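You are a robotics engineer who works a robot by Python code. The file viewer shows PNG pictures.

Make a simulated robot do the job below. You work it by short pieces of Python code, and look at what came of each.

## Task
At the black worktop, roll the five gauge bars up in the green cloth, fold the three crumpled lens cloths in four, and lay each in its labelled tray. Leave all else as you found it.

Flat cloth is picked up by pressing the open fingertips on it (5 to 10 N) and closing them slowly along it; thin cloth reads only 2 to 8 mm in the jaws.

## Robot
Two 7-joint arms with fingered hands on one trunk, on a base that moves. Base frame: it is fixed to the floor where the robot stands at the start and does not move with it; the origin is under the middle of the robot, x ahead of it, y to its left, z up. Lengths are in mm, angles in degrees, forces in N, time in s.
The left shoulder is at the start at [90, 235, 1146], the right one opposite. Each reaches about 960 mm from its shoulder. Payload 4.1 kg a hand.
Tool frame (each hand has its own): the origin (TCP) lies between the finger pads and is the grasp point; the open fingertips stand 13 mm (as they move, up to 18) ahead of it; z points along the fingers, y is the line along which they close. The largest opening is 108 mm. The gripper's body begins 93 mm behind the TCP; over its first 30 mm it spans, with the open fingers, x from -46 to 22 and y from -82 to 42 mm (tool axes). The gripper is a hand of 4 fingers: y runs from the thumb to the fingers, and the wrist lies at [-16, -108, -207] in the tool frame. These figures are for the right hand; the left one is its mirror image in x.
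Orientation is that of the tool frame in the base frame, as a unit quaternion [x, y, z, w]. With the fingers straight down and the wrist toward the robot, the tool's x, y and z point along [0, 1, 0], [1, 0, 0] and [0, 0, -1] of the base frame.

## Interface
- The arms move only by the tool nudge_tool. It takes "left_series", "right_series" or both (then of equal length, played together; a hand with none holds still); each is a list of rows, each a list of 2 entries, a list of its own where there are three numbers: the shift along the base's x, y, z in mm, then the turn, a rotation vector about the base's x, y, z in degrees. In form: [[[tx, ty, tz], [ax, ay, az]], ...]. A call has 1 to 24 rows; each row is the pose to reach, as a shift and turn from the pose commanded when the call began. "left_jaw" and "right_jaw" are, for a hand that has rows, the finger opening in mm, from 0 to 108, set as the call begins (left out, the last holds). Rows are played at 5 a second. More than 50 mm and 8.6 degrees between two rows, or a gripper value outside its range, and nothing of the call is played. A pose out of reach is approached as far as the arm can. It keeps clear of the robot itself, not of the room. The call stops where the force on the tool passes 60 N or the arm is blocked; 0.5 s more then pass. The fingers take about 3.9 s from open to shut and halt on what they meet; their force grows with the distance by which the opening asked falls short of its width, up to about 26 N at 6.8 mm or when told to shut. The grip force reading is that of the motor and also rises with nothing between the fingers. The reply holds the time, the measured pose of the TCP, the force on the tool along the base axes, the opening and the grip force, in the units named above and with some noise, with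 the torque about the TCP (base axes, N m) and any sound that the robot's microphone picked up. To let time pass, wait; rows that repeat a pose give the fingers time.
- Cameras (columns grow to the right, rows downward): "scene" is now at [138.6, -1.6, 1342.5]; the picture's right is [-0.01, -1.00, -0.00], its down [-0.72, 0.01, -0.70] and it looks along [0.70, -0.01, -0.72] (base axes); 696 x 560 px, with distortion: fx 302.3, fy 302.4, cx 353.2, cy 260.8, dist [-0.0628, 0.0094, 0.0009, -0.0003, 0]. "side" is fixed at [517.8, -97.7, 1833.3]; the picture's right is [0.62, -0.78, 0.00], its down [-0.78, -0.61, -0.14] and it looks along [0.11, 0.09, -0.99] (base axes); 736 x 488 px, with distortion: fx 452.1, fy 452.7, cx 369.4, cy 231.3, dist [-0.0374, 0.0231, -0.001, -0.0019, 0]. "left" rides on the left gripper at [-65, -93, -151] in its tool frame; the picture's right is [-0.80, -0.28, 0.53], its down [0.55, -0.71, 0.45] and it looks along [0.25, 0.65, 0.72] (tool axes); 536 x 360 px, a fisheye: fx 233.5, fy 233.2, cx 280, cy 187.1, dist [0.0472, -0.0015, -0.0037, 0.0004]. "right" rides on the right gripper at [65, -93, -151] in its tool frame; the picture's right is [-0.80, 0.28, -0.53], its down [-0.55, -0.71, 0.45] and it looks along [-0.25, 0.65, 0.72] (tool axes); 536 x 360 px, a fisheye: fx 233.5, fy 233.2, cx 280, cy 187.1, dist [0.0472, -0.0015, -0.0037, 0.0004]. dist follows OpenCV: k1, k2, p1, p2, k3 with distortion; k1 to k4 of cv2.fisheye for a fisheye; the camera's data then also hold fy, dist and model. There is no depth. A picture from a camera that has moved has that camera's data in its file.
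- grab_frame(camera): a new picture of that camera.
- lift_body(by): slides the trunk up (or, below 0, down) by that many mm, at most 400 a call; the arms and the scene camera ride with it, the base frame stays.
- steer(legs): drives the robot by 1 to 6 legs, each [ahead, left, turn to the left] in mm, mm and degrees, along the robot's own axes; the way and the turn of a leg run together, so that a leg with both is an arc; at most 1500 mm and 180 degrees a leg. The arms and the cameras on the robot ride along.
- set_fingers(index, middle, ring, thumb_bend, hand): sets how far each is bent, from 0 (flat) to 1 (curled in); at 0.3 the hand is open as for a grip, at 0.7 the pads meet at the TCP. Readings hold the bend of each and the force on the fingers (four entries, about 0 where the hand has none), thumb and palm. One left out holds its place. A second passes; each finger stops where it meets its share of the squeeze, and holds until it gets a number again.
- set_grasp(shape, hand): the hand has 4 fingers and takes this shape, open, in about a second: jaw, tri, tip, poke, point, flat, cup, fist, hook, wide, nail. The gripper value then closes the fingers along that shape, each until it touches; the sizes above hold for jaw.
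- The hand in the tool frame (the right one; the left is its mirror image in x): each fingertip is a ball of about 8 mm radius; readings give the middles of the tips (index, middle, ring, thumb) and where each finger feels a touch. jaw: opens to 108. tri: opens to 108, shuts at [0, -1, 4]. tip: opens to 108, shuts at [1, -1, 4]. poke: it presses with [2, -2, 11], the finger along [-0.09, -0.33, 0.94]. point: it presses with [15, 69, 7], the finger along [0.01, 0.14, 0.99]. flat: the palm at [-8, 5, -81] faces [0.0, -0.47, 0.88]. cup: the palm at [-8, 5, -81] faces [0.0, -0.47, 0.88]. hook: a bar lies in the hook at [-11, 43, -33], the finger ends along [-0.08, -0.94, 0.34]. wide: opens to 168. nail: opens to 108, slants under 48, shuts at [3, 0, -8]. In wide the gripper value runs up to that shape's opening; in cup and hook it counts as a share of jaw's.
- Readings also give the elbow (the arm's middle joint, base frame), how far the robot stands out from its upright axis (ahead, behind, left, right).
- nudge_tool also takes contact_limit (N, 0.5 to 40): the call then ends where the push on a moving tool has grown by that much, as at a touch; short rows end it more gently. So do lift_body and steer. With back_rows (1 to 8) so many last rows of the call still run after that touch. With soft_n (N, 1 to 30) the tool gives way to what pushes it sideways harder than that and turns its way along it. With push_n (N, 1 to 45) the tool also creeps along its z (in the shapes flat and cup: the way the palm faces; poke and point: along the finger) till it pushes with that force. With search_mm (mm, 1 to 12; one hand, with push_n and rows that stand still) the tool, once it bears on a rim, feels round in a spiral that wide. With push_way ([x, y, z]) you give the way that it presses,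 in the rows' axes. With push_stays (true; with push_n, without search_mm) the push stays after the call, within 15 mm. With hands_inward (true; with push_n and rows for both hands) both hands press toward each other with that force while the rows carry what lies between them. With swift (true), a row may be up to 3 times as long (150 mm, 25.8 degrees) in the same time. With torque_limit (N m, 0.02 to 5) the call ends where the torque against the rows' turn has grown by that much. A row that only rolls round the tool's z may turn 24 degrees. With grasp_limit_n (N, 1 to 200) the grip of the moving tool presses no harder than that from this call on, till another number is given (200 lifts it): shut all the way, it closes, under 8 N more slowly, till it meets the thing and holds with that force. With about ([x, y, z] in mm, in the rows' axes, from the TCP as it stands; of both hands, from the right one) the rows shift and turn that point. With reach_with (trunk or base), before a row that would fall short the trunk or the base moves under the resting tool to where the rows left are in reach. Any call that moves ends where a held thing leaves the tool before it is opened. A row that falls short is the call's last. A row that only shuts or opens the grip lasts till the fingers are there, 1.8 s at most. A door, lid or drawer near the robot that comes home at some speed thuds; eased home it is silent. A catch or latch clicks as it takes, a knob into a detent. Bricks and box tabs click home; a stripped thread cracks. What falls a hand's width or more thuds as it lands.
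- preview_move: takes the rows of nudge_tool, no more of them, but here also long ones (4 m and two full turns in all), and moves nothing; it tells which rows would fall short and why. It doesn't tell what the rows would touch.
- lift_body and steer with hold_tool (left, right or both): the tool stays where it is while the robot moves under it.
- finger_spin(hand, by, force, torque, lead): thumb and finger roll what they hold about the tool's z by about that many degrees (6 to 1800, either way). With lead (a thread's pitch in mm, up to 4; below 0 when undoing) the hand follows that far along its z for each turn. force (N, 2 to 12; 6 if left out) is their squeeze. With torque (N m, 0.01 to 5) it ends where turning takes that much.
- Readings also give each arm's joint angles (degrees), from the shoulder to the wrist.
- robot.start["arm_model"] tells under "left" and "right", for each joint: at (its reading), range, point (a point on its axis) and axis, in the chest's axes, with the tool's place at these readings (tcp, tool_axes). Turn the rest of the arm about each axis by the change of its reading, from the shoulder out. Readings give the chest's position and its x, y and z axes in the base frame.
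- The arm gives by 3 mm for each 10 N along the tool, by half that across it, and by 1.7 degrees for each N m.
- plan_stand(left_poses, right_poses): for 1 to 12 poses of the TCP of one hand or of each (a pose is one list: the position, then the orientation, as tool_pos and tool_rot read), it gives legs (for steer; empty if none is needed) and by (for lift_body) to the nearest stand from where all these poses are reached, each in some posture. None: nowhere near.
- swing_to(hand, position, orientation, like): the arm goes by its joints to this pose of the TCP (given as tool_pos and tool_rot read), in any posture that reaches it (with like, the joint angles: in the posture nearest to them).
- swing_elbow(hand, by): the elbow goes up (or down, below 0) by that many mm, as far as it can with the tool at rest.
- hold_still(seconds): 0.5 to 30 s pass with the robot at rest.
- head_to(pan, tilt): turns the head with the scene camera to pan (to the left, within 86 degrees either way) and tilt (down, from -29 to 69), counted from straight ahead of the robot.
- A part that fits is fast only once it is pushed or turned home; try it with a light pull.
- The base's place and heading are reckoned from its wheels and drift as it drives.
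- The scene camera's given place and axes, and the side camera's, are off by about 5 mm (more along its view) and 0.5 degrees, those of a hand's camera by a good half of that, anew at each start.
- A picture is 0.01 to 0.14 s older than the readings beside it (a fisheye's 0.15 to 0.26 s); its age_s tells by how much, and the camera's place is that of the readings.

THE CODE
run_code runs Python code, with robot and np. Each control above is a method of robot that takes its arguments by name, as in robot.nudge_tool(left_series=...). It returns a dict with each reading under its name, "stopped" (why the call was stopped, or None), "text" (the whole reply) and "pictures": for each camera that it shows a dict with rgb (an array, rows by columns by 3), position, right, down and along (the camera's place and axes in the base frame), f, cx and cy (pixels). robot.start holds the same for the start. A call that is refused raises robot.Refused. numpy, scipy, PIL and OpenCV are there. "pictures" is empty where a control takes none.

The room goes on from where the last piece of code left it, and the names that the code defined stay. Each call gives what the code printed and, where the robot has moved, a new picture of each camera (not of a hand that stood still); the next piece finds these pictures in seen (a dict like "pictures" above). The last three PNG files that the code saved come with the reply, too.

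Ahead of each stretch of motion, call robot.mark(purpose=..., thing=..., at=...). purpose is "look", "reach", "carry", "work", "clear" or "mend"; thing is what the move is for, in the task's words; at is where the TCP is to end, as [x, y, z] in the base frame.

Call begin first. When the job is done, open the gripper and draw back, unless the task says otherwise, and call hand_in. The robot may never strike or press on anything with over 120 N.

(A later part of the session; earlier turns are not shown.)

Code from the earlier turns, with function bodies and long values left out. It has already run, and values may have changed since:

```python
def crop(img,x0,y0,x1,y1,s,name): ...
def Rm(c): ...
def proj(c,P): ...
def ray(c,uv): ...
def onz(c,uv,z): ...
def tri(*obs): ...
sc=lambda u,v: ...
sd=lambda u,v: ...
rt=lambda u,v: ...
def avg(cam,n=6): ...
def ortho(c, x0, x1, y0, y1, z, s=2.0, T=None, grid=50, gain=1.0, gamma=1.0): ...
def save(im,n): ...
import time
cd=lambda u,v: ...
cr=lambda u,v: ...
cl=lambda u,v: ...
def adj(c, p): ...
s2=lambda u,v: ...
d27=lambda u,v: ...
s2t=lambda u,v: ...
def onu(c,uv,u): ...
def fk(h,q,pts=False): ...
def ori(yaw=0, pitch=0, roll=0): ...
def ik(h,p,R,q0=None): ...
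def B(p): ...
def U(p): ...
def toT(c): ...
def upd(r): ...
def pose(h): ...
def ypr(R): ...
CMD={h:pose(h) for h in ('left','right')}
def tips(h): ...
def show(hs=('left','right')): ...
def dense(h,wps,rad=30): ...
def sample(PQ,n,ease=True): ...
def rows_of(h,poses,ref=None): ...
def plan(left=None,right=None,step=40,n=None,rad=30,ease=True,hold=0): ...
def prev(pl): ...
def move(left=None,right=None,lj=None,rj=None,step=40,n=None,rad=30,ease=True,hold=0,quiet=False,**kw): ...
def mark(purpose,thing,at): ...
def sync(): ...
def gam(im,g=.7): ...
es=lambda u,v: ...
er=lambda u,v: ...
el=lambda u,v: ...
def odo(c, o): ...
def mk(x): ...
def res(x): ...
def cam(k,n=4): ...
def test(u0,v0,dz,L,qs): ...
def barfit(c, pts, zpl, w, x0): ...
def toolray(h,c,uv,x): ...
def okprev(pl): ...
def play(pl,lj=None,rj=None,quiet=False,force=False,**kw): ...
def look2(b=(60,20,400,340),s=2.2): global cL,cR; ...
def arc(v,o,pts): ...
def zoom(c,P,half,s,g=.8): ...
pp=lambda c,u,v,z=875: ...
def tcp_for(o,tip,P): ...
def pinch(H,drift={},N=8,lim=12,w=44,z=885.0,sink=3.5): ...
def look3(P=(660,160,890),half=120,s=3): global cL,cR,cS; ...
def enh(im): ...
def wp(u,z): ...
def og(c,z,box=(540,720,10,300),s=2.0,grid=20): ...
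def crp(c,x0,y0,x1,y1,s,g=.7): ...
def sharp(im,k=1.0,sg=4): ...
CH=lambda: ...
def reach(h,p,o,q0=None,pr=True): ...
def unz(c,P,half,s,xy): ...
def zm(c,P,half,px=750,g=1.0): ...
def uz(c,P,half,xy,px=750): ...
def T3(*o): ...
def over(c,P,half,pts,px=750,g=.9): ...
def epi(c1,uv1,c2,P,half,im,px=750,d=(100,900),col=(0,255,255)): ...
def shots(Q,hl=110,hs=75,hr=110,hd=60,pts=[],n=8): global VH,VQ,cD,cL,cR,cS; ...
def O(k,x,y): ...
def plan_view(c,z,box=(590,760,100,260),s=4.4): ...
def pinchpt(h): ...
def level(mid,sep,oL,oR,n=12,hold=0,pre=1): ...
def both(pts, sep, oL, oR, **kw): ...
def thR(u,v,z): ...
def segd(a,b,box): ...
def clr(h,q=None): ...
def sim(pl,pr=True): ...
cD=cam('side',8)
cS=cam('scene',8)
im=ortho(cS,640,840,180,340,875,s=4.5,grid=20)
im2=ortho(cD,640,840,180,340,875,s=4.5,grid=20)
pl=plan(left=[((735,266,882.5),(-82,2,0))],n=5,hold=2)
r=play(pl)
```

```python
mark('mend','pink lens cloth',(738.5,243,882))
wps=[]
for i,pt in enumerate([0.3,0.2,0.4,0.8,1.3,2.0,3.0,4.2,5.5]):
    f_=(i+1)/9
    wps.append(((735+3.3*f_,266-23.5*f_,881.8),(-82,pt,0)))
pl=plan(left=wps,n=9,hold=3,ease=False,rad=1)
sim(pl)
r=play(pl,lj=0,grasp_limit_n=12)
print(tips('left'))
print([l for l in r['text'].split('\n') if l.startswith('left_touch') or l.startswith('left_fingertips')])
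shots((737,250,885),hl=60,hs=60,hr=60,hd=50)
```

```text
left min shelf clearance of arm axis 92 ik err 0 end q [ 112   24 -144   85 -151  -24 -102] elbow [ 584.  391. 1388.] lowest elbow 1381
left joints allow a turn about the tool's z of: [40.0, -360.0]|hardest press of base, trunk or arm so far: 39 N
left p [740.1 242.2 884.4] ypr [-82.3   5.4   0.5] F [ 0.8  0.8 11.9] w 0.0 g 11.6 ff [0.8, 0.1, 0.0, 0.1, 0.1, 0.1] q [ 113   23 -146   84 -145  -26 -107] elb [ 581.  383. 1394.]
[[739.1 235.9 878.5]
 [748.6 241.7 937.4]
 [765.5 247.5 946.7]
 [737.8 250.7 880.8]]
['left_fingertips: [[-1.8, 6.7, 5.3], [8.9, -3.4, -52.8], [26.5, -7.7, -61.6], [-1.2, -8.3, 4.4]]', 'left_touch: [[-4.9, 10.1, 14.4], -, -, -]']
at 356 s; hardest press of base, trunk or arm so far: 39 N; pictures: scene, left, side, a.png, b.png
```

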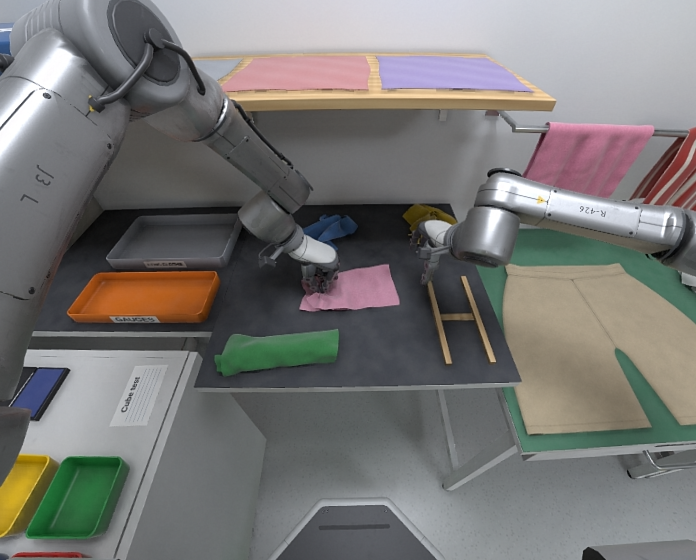

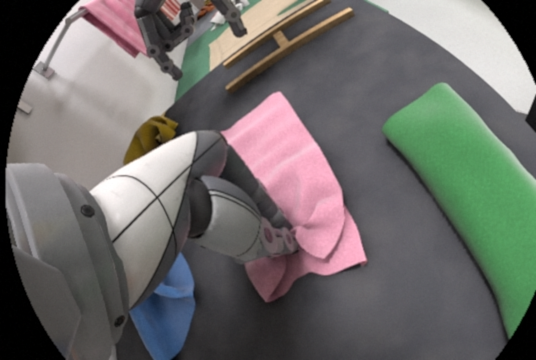

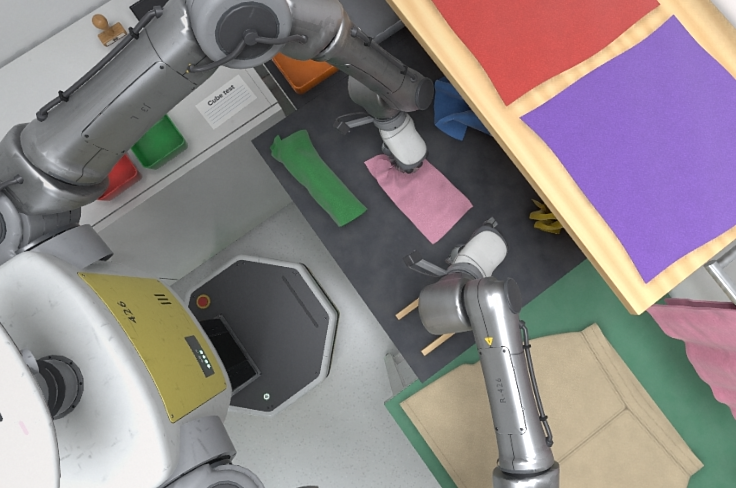

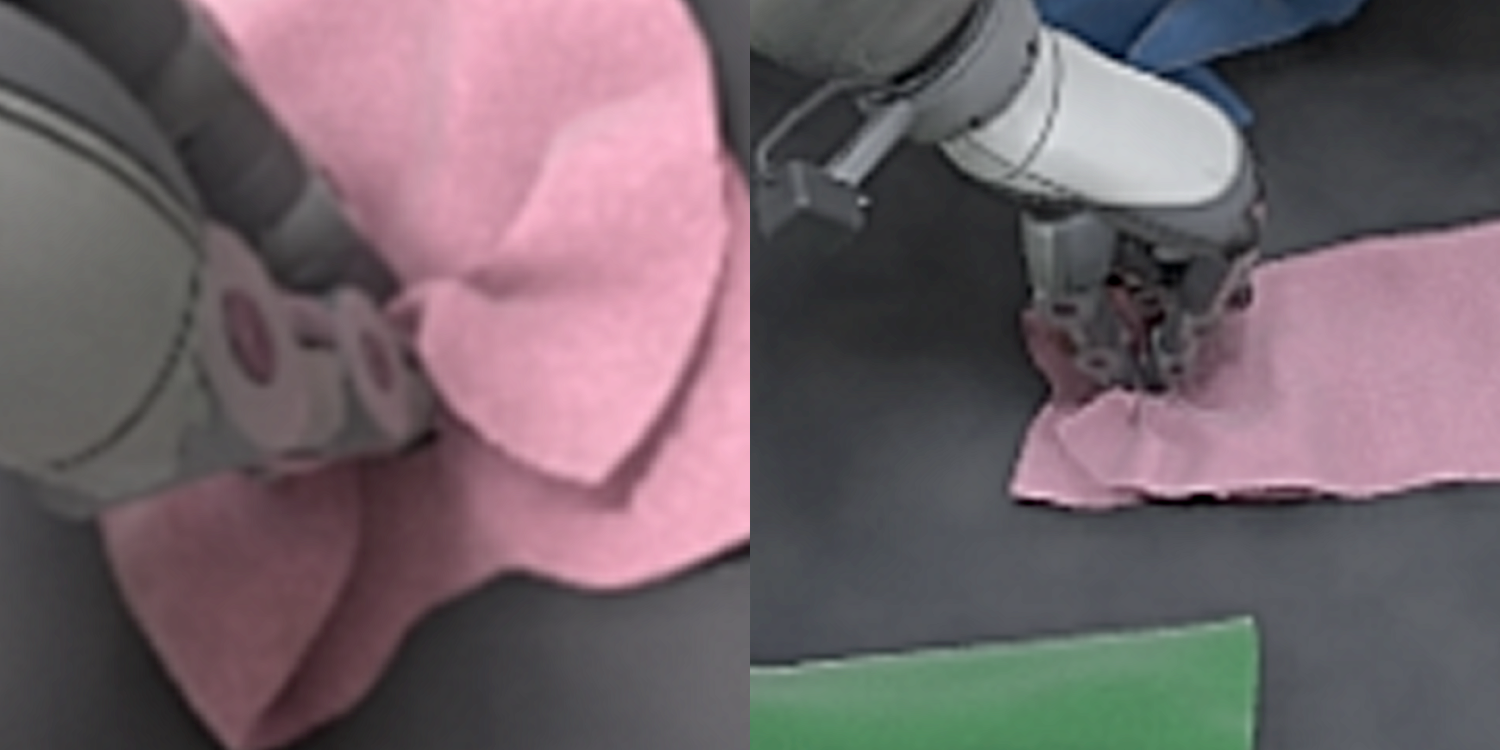

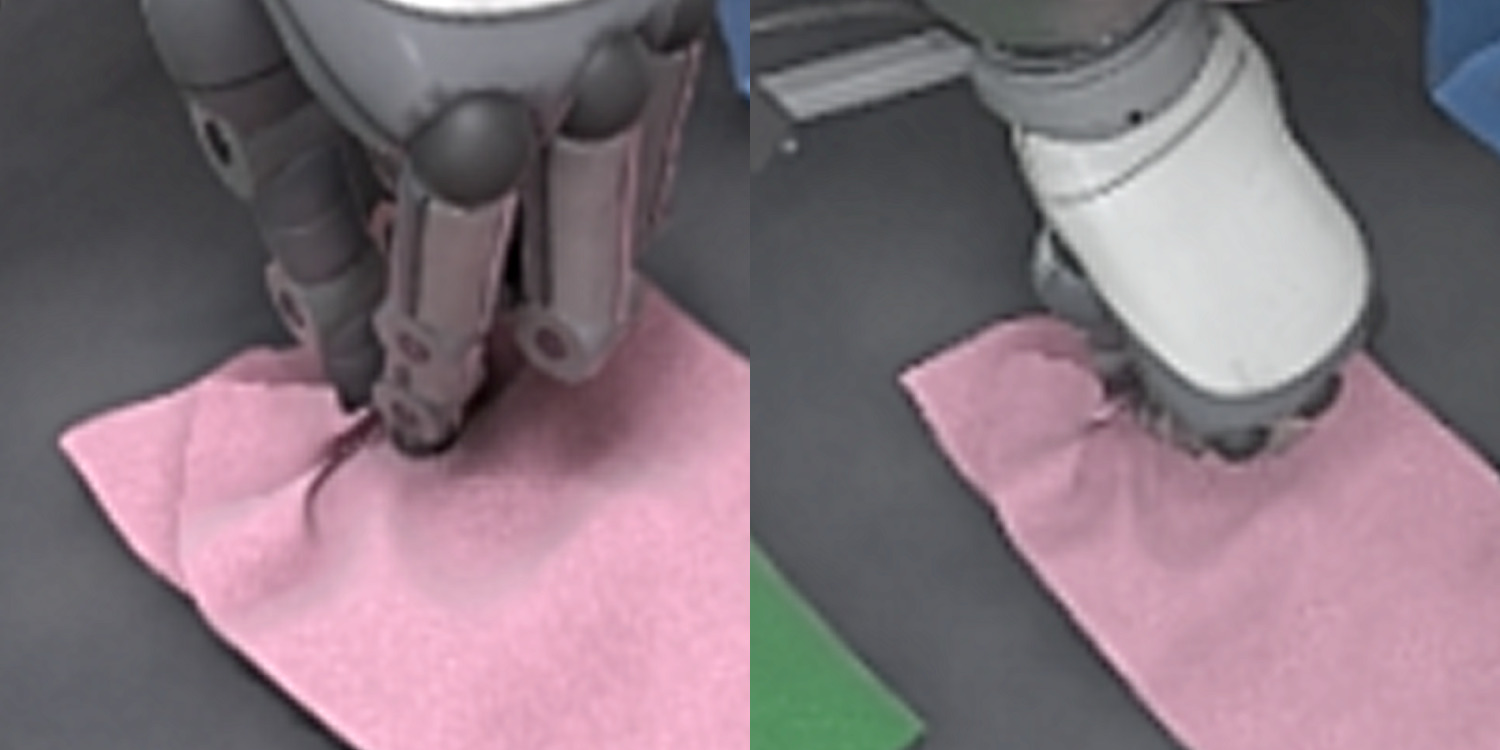

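```python
mark('mend','pink lens cloth',(735,266,881))
wps=[]
for i,pt in enumerate([6,6,5.5,5,4.5,4,3.5,3,2.2]):
    f_=1-(i+1)/9
    wps.append(((735+3.3*f_,266-23.5*f_,883.0+0.5*(1-f_)),(-82,pt,0)))
pl=plan(left=wps,n=9,hold=0,ease=False,rad=1)
pl2=plan(left=[((735,266,881.0),(-82,-0.6,0))],n=1)
print(type(pl), pl.keys() if isinstance(pl,dict) else len(pl))
print({k:(type(v),len(v),v[0]) for k,v in pl.items()} if isinstance(pl,dict) else pl[0])
```

```text
<class 'dict'> dict_keys(['left'])
{'left': (<class 'list'>, 9, (array([737.9, 245.3, 883. ]), array([[ 1. ,  0.1, -0. ],
       [ 0.1, -1. ,  0.1],
       [-0. , -0.1, -1. ]])))}
at 356 s; hardest press of base, trunk or arm so far: 39 N; pictures: none, as the robot has not moved
```

```python
def raw(left=None,right=None):
    d={}
    for h,w in (('left',left),('right',right)):
        if w is not None:
            d[h]=[(np.array(p,float), (o if isinstance(o,np.ndarray) and o.shape==(3,3) else ori(*o))) for p,o in w]
    return d
def rd(r,*keys):
    print([l for l in r['text'].split('\n') if any(l.startswith(k) for k in keys)])
print(np.round(pl['left'][-1][1],3),np.round(ori(-82,2.2,0),3) if isinstance(ori(-82,2.2,0),np.ndarray) else type(ori(-82,2.2,0)))
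wps2=wps+[((735,266,882.0),(-82,0.6,0))]+[((735,266,881.0),(-82,-0.6,0))]*3
r=play(raw(left=wps2),lj=52)
print(tips('left')); rd(r,'left_touch','left_fingertips')
time.sleep(0.5)
shots((735,268,880),hl=60,hs=60,hr=60,hd=50)
```

```text
[[ 1.   0.1 -0. ]
 [ 0.1 -1.   0. ]
 [ 0.  -0.  -1. ]] [[ 1.   0.1 -0. ]
 [ 0.1 -1.   0. ]
 [ 0.  -0.  -1. ]]
left joints allow a turn about the tool's z of: [50.0, -360.0]|hardest press of base, trunk or arm so far: 39 N
left p [734.9 266.9 882.9] ypr [-82.1  -0.2   0.1] F [-1.  -0.2 11. ] w 50.7 g 0.0 ff [0.0, 0.0, 0.1, 0.1, 9.9, 0.0] q [ 110   31 -143   86 -145  -27 -114] elb [ 582.  440. 1384.]
[[738.6 238.6 878.1]
 [742.7 272.  933. ]
 [761.2 278.6 942.2]
 [733.5 300.1 879.9]]
['left_fingertips: [[-0.2, 28.5, 4.9], [8.6, -3.8, -50.1], [27.8, -7.8, -59.3], [3.2, -33.1, 2.9]]', 'left_touch: [-, -, -, [-1.3, -37.1, 12.3]]']
at 359 s; hardest press of base, trunk or arm so far: 39 N; pictures: scene, left, side, a.png, b.png
```

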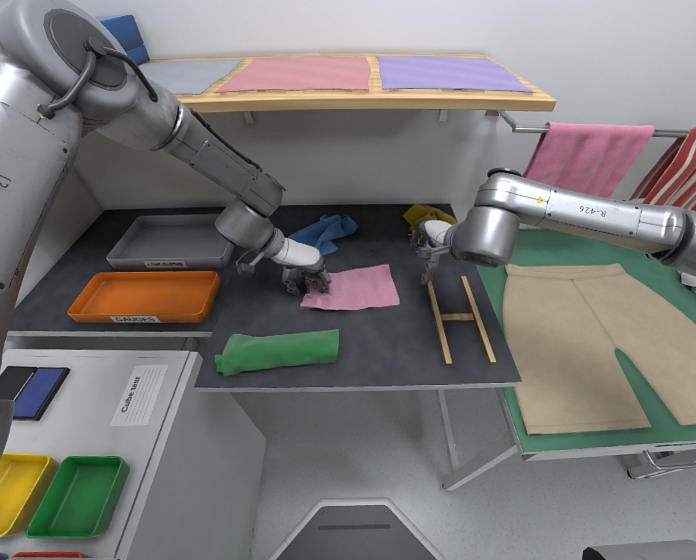

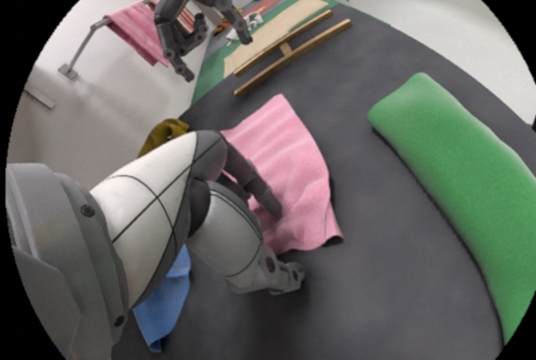

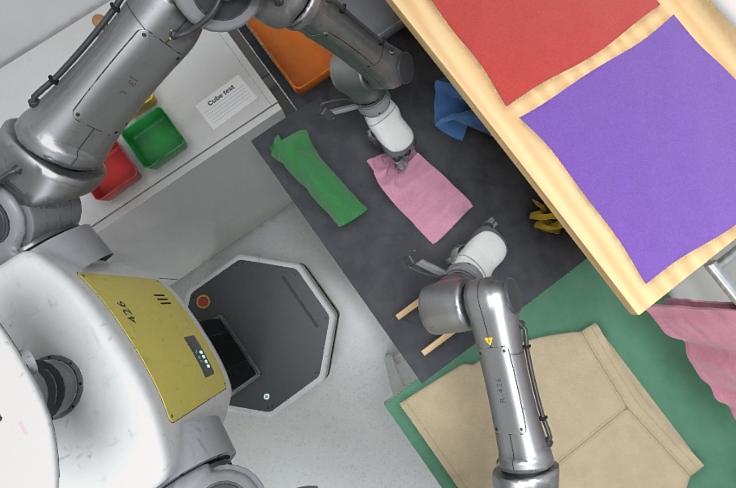

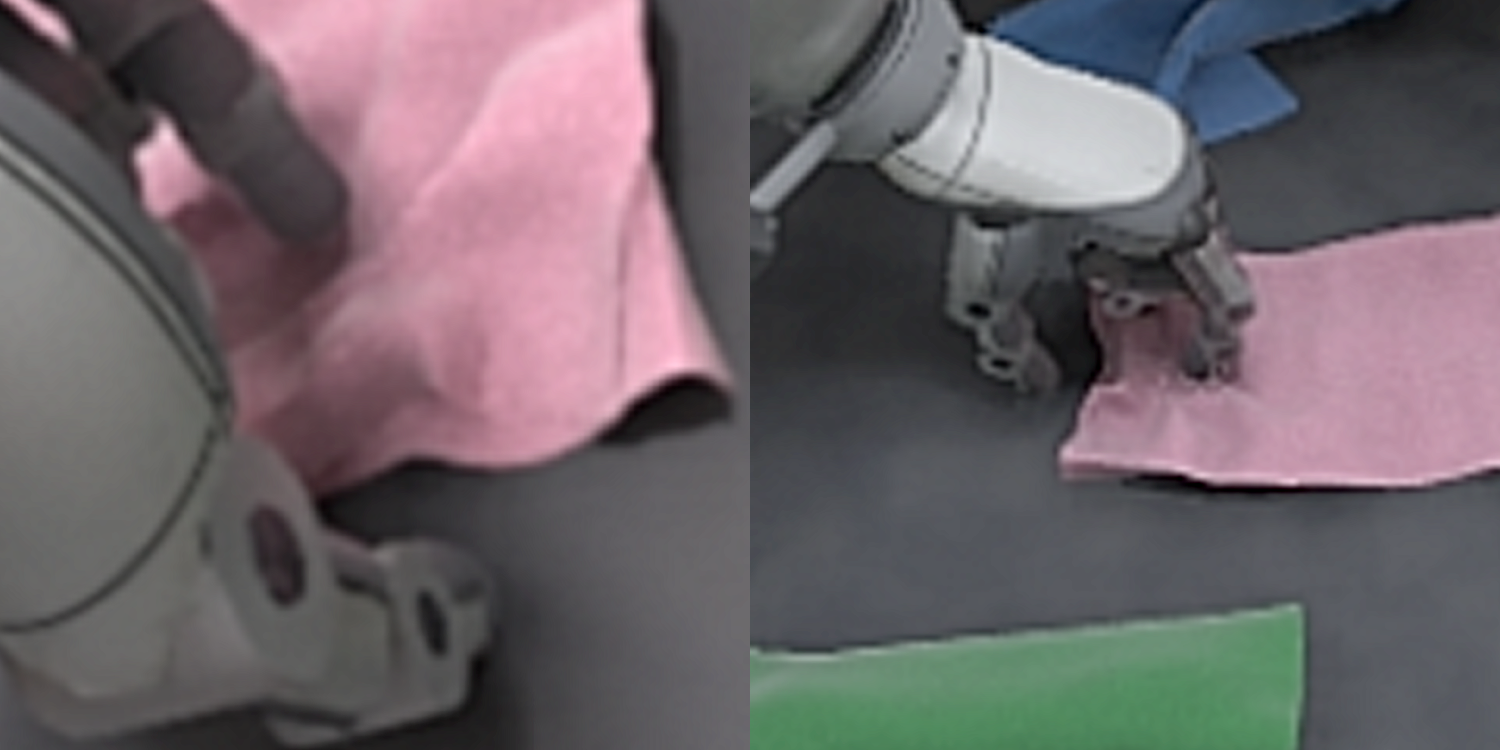

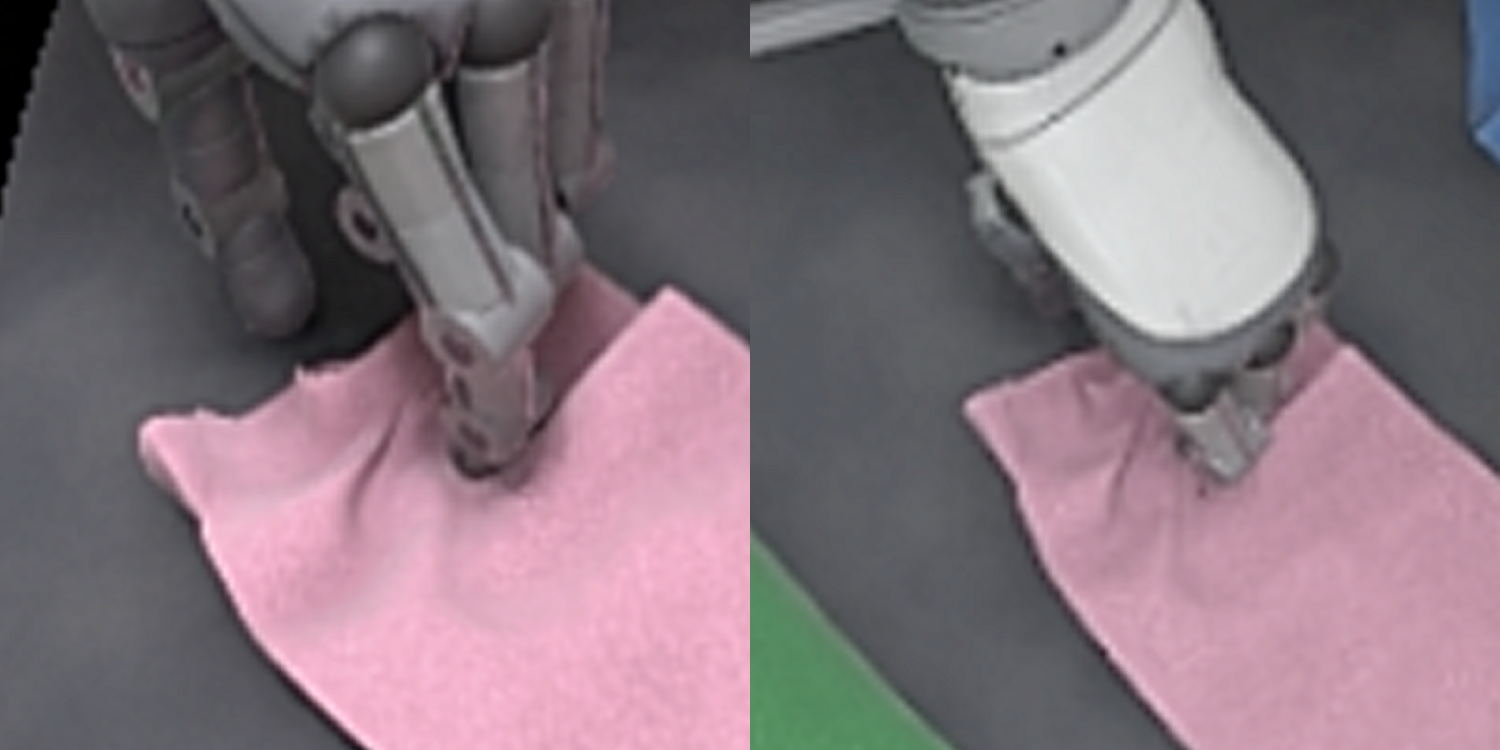

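```python
mark('mend','pink lens cloth',(738.5,241,882))
wps=[]
for i,pt in enumerate([-0.4,-0.3,-0.2,0,0,0,0,0,0]):
    f_=(i+1)/9
    wps.append(((735+3.3*f_,266-25*f_,881.6+0.5*f_),(-82,pt,0)))
wps+= [wps[-1]]*3
r=play(raw(left=wps),lj=0,grasp_limit_n=12)
print(tips('left')); rd(r,'left_touch','left_fingertips')
shots((737,250,885),hl=60,hs=60,hr=60,hd=50)
```

```text
left joints allow a turn about the tool's z of: [50.0, -360.0]|hardest press of base, trunk or arm so far: 39 N
left p [738.8 244.6 884.2] ypr [-82.1   0.7   0.4] F [-1.5  7.7 13.7] w 0.0 g 12.0 ff [0.0, 0.1, 0.0, 0.0, 10.8, 0.0] q [ 111   28 -143   85 -144  -26 -111] elb [ 584.  417. 1386.]
[[731.8 246.7 882.4]
 [746.1 249.3 937.7]
 [764.4 254.4 947.5]
 [738.1 261.5 879.2]]
['left_fingertips: [[-6.6, -3.0, 1.8], [8.3, -4.4, -53.4], [27.2, -7.0, -63.0], [1.6, -16.8, 5.2]]', 'left_touch: [-, -, -, [-2.2, -21.6, 14.9]]']
at 363 s; hardest press of base, trunk or arm so far: 39 N; pictures: scene, left, side, a.png, b.png
```

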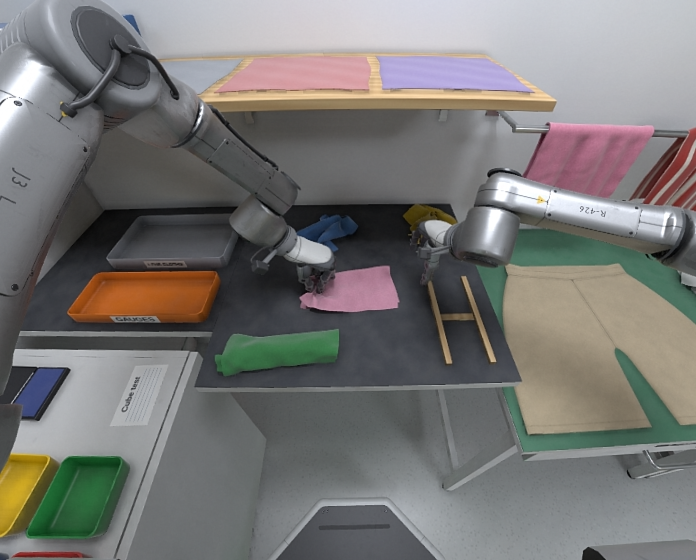

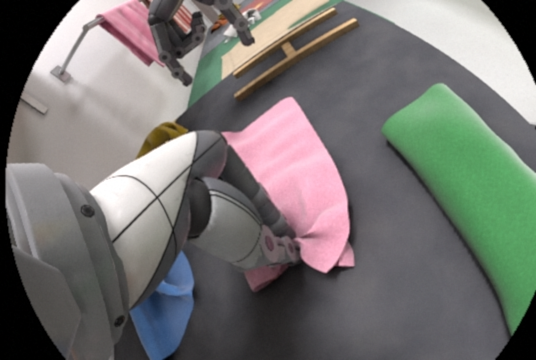

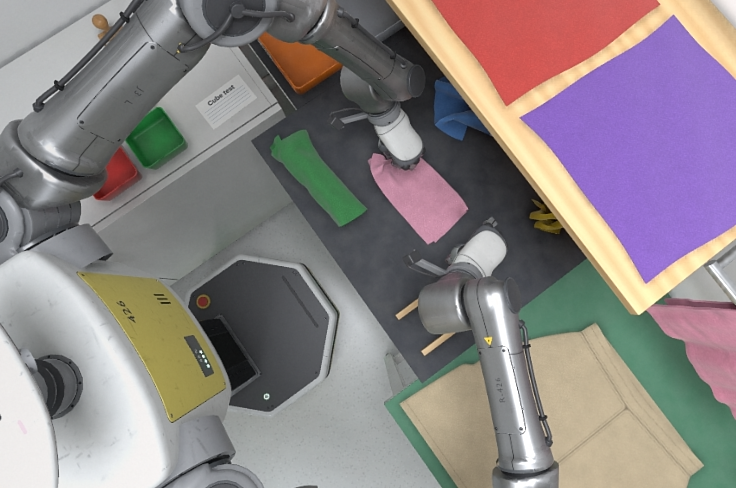

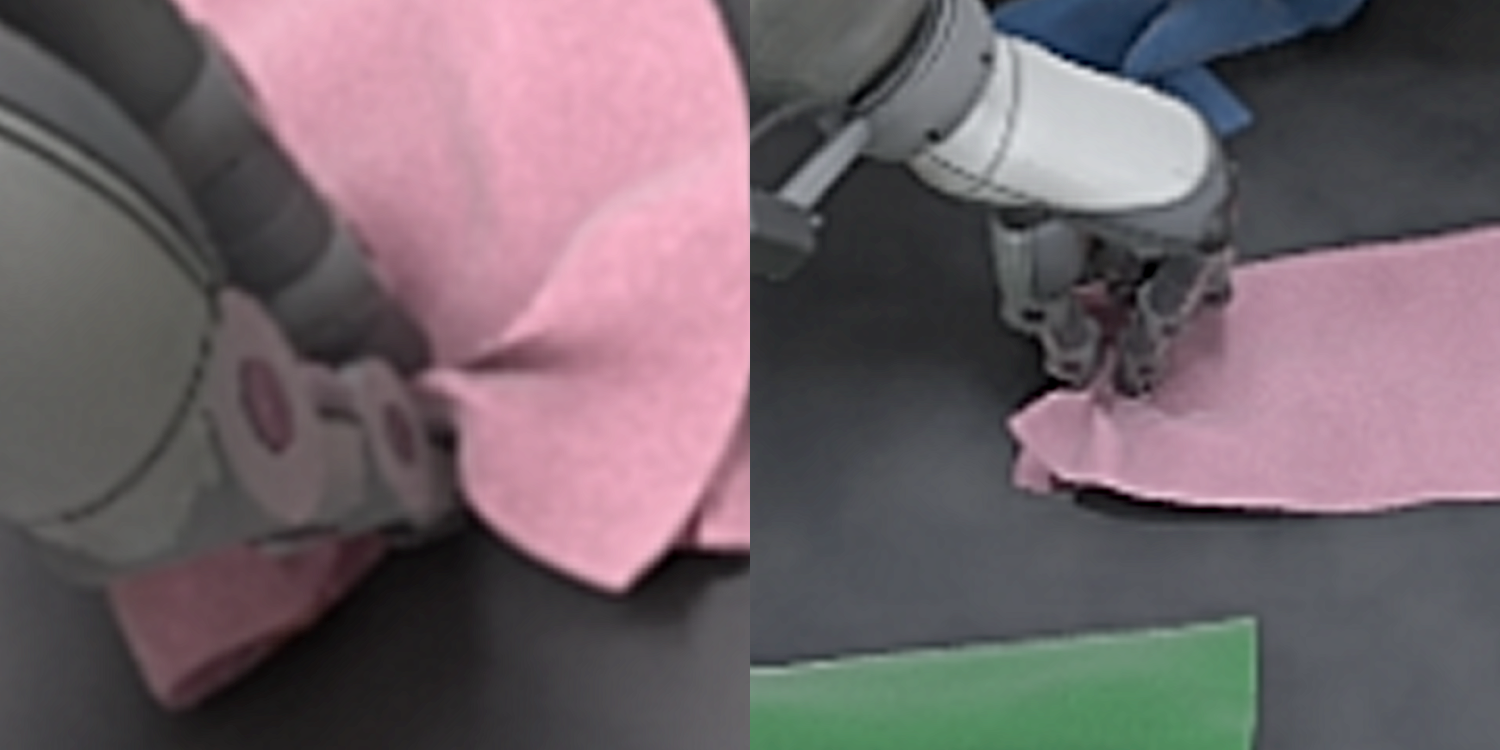

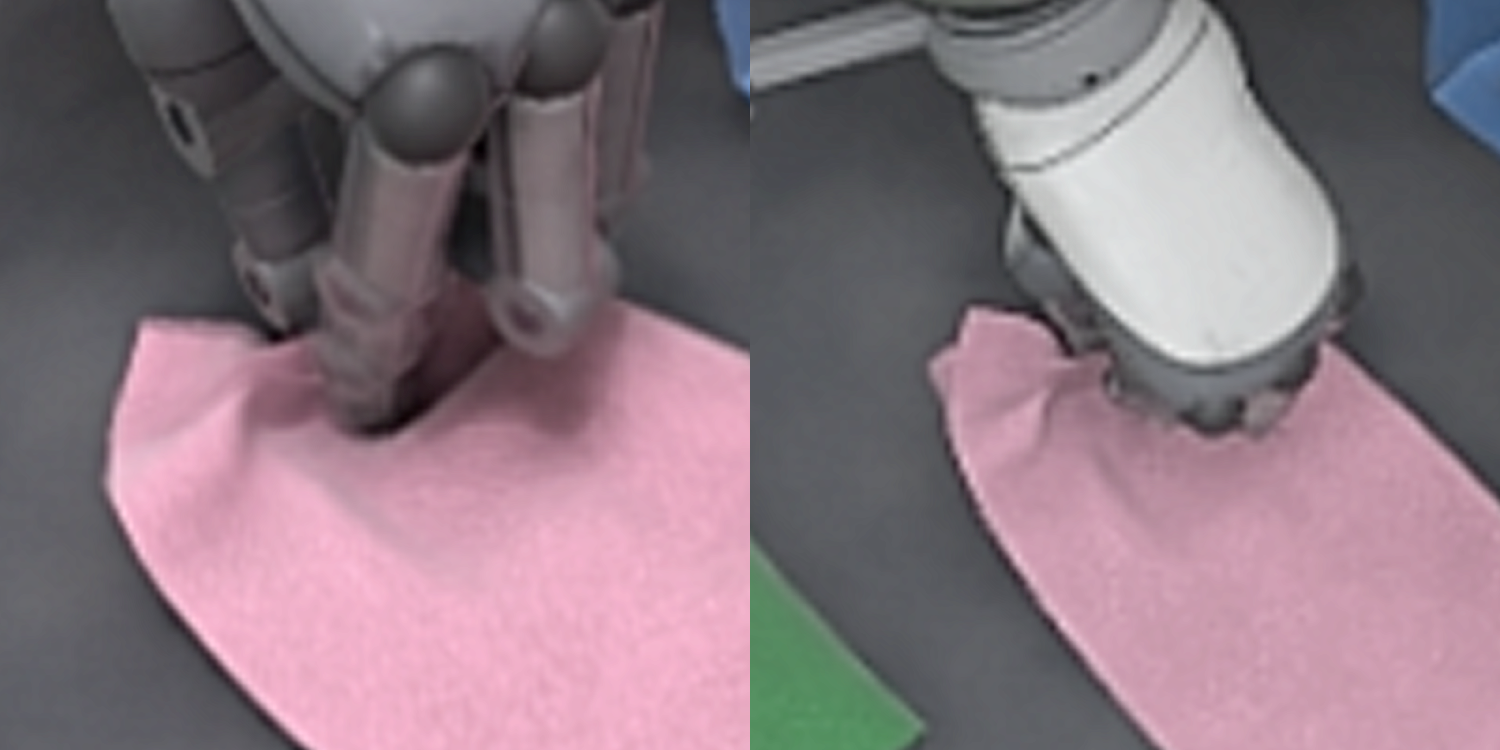

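```python
mark('work','pink lens cloth',(738,240,920))
r=move(left=[((738,240,920),(-82,-4,0))],n=6)
print(tips('left')); rd(r,'left_touch','left_fingertips')
shots((737,240,905),hl=90,hs=90,hr=90,hd=80)
```

```text
left joints allow a turn about the tool's z of: [60.0, -360.0]|hardest press of base, trunk or arm so far: 39 N
left p [737.8 241.3 917.4] ypr [-82.1  -3.9   0. ] F [-2.1  1.6  0.4] w 0.0 g 12.3 ff [0.1, 0.0, 0.0, 0.0, 0.0, 0.0] q [ 112   33 -141   88 -144  -28 -113] elb [ 574.  444. 1404.]
[[735.1 241.4 914.9]
 [745.8 250.  979.8]
 [763.5 254.  987.5]
 [736.  257.2 910.3]]
['left_fingertips: [[-2.7, -0.7, 2.5], [9.1, -3.3, -62.8], [27.2, -4.3, -70.5], [0.4, -16.5, 6.0]]']
at 364 s; hardest press of base, trunk or arm so far: 39 N; pictures: scene, left, side, a.png, b.png
```

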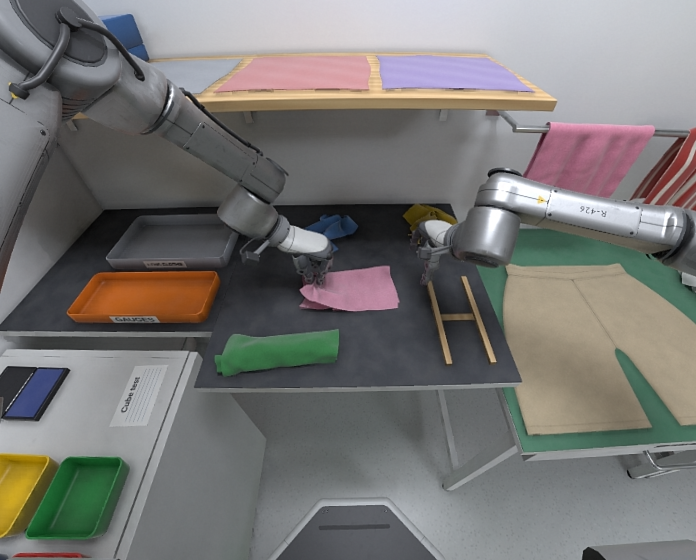

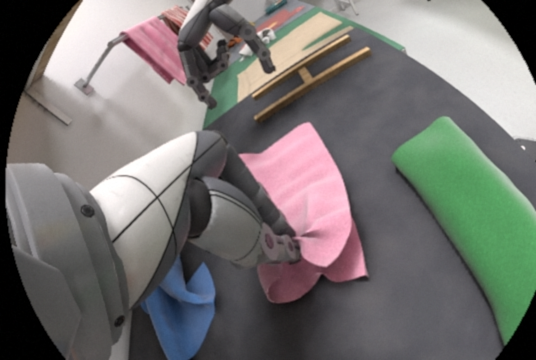

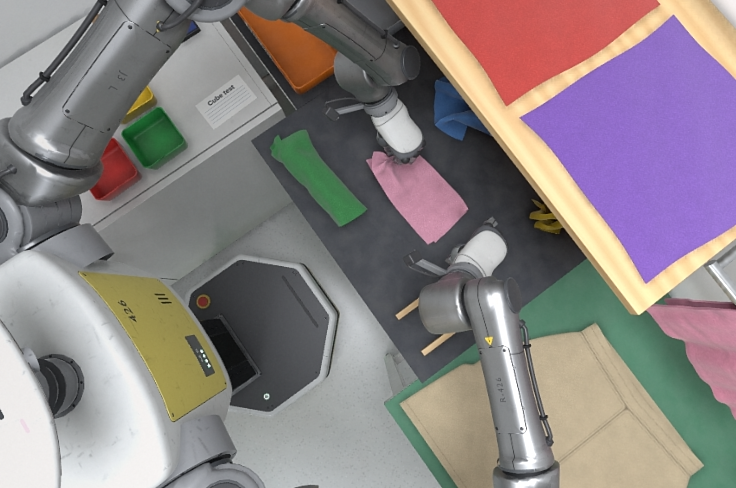

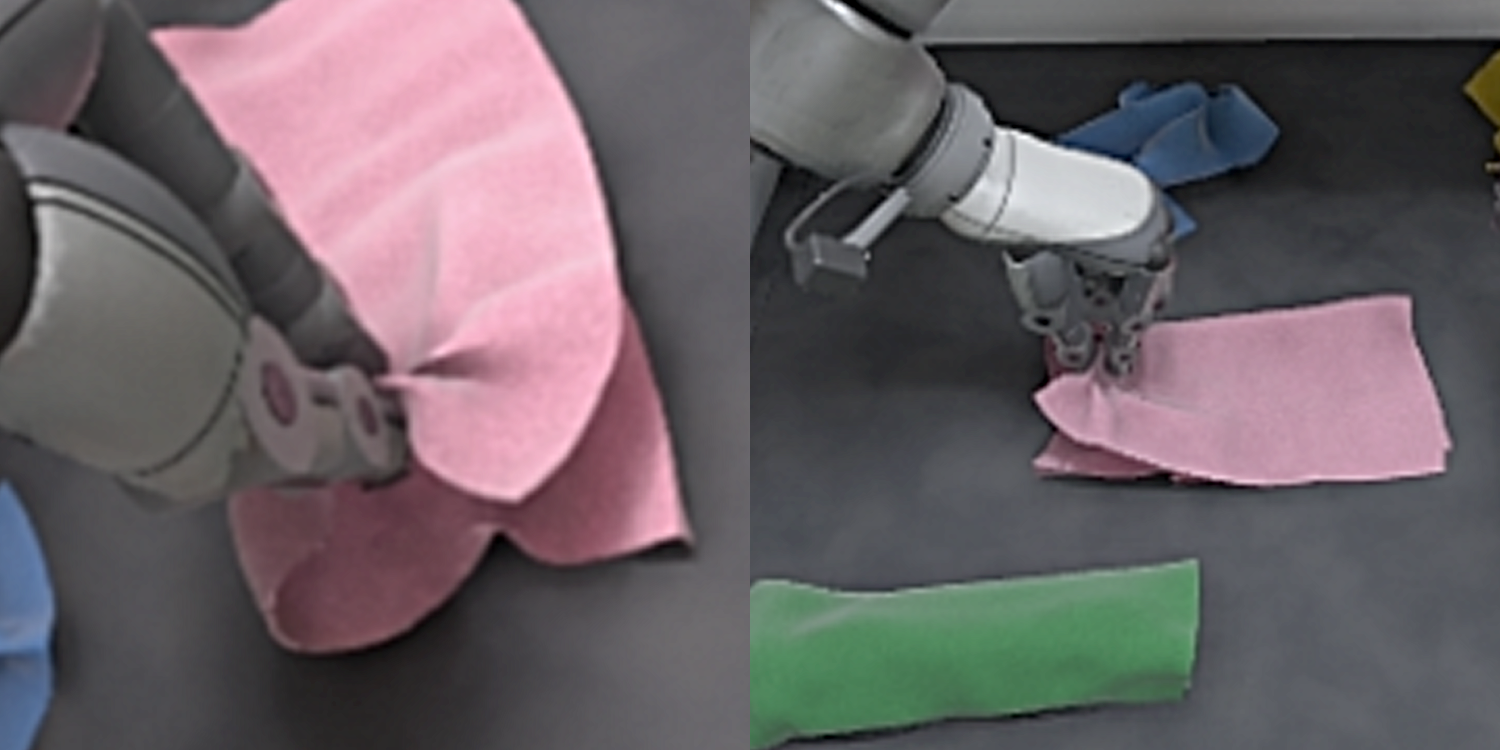

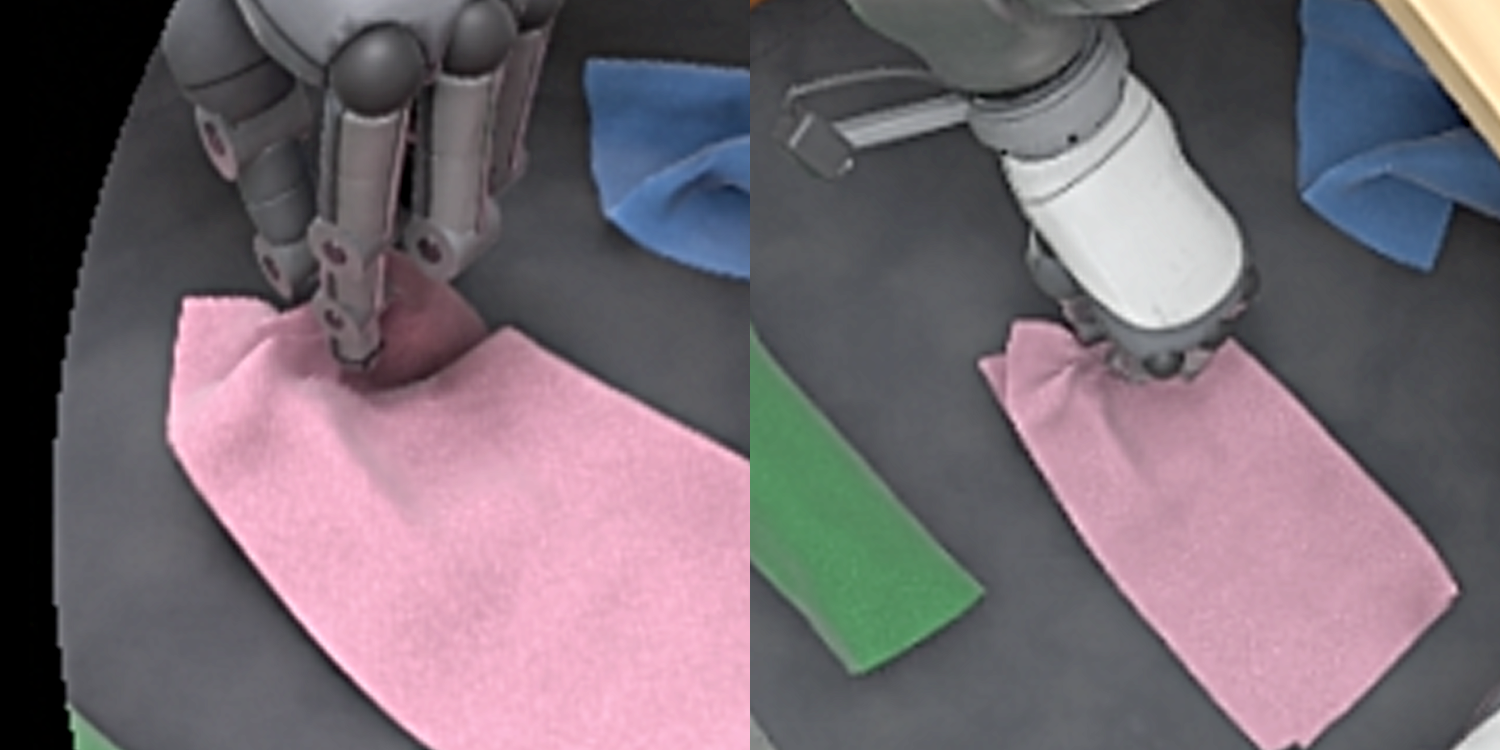

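```python
mark('mend','pink lens cloth',(739,243,893))
r=move(left=[((739,243,893),(-82,-2,0))],n=4,quiet=True)
pl=plan(left=[((739,256,896),(-82,-2,0)),((735,275,935),(-78,-4,0)),((700,400,1060),(-15,-10,-30))],
        right=[((760,130,985),(5,-5,20))],n=20,rad=20)
sim(pl)
print(okprev(pl))
```

```text
left min shelf clearance of arm axis 92 ik err 0 end q [ 123   76 -144  112 -134   -9  -82] elbow [ 409.  673. 1455.] lowest elbow 1385
right min shelf clearance of arm axis 173 ik err 0 end q [  65   50  -61  106 -131   59 -104] elbow [ 534. -281. 1182.] lowest elbow 1182
True
at 366 s; hardest press of base, trunk or arm so far: 39 N; pictures: scene, left, side
```

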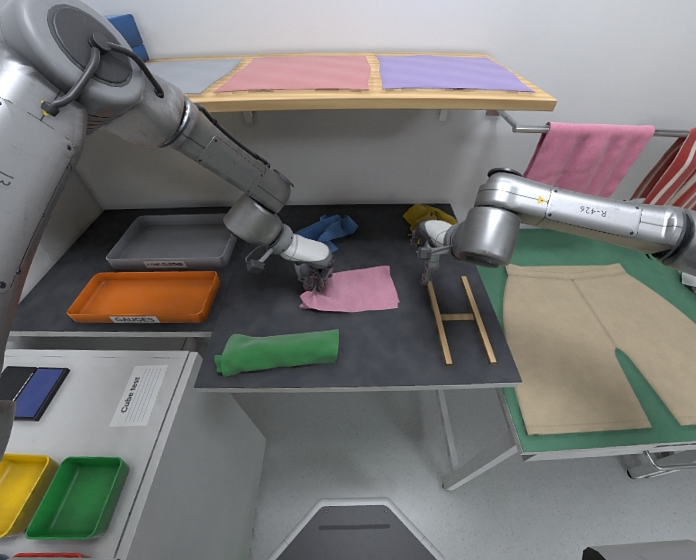

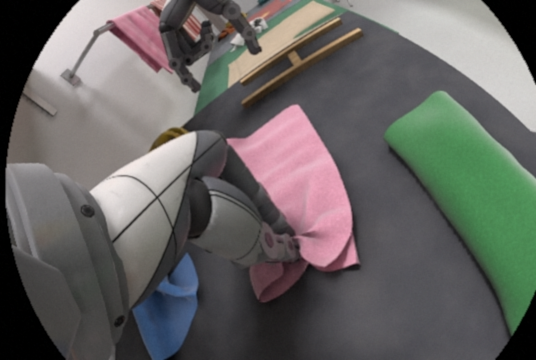

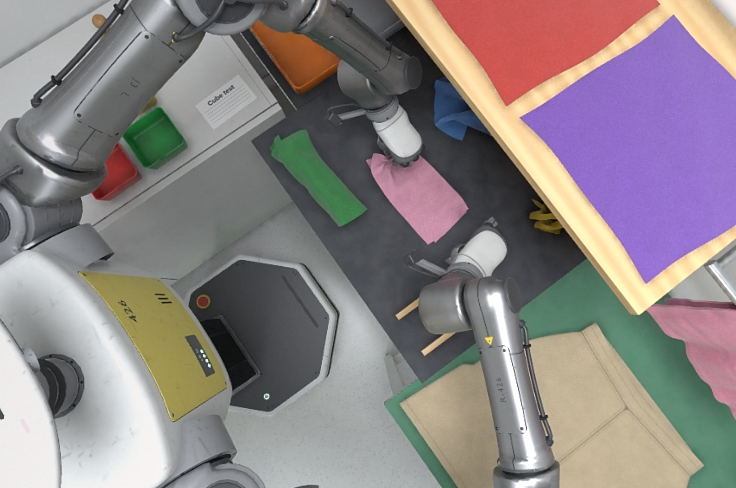

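```python
def cat(*pls):
    # join plans; a hand missing in a part holds its last pose
    out={}; hs=set(h for p in pls for h in p)
    last={h:CMD[h] for h in hs}
    for p in pls:
        n_=len(next(iter(p.values())))
        for h in hs:
            rows=p[h] if h in p else [last[h]]*n_
            out.setdefault(h,[]).extend(rows); last[h]=rows[-1]
    return out
def plan_from(p0,**kw):
    # plan as if p0 had been played
    keep=dict(CMD)
    for h in p0: CMD[h]=p0[h][-1]
    try: return plan(**kw)
    finally: CMD.update(keep)
p0=raw(left=[((739,245+2.5*i,893+0.5*i),(-82,-2,0)) for i in range(4)])
p1=plan_from(p0,left=[((737,268,935),(-78,-4,0)),((700,400,1060),(-15,-10,-30))],right=[((760,130,985),(5,-5,20))],n=18,rad=20)
pl=cat(p0,p1)
sim(pl)
mark('clear','pink lens cloth',(700,400,1060))
r=play(pl,lj=50,rj=45)
time.sleep(0.5)
shots((770,270,880),hl=110,hs=70,hr=80,hd=70)
```

```text
left min shelf clearance of arm axis 92 ik err 0 end q [ 123   76 -144  112 -134   -9  -82] elbow [ 409.  673. 1455.] lowest elbow 1384
right min shelf clearance of arm axis 173 ik err 0 end q [  65   50  -61  106 -131   59 -104] elbow [ 534. -281. 1182.] lowest elbow 1182
left joints allow a turn about the tool's z of: [130.0, -20.0]|right joints allow a turn about the tool's z of: [310.0, -30.0]|hardest press of base, trunk or arm so far: 39 N
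left p [ 699.4  401.1 1056.8] ypr [-15.3  -9.8 -29.9] F [-1.9  3.  -0.1] w 50.0 g 0.0 ff [0.0, 0.0, 0.0, 0.0, 0.1, 0.0] q [ 124   76 -145  112 -130  -10  -85] elb [ 408.  672. 1457.]
right p [760.2 130.6 985.3] ypr [ 4.8 -5.1 20.2] F [ 0.4  2.3 -1. ] w 44.9 g 0.0 ff [0.0, 0.0, 0.0, 0.0, 0.1, 0.1] q [  65   50  -60  107 -132   60 -104] elb [ 532. -282. 1180.]
at 371 s; hardest press of base, trunk or arm so far: 39 N; pictures: scene, right, left, side, a.png, b.png
```

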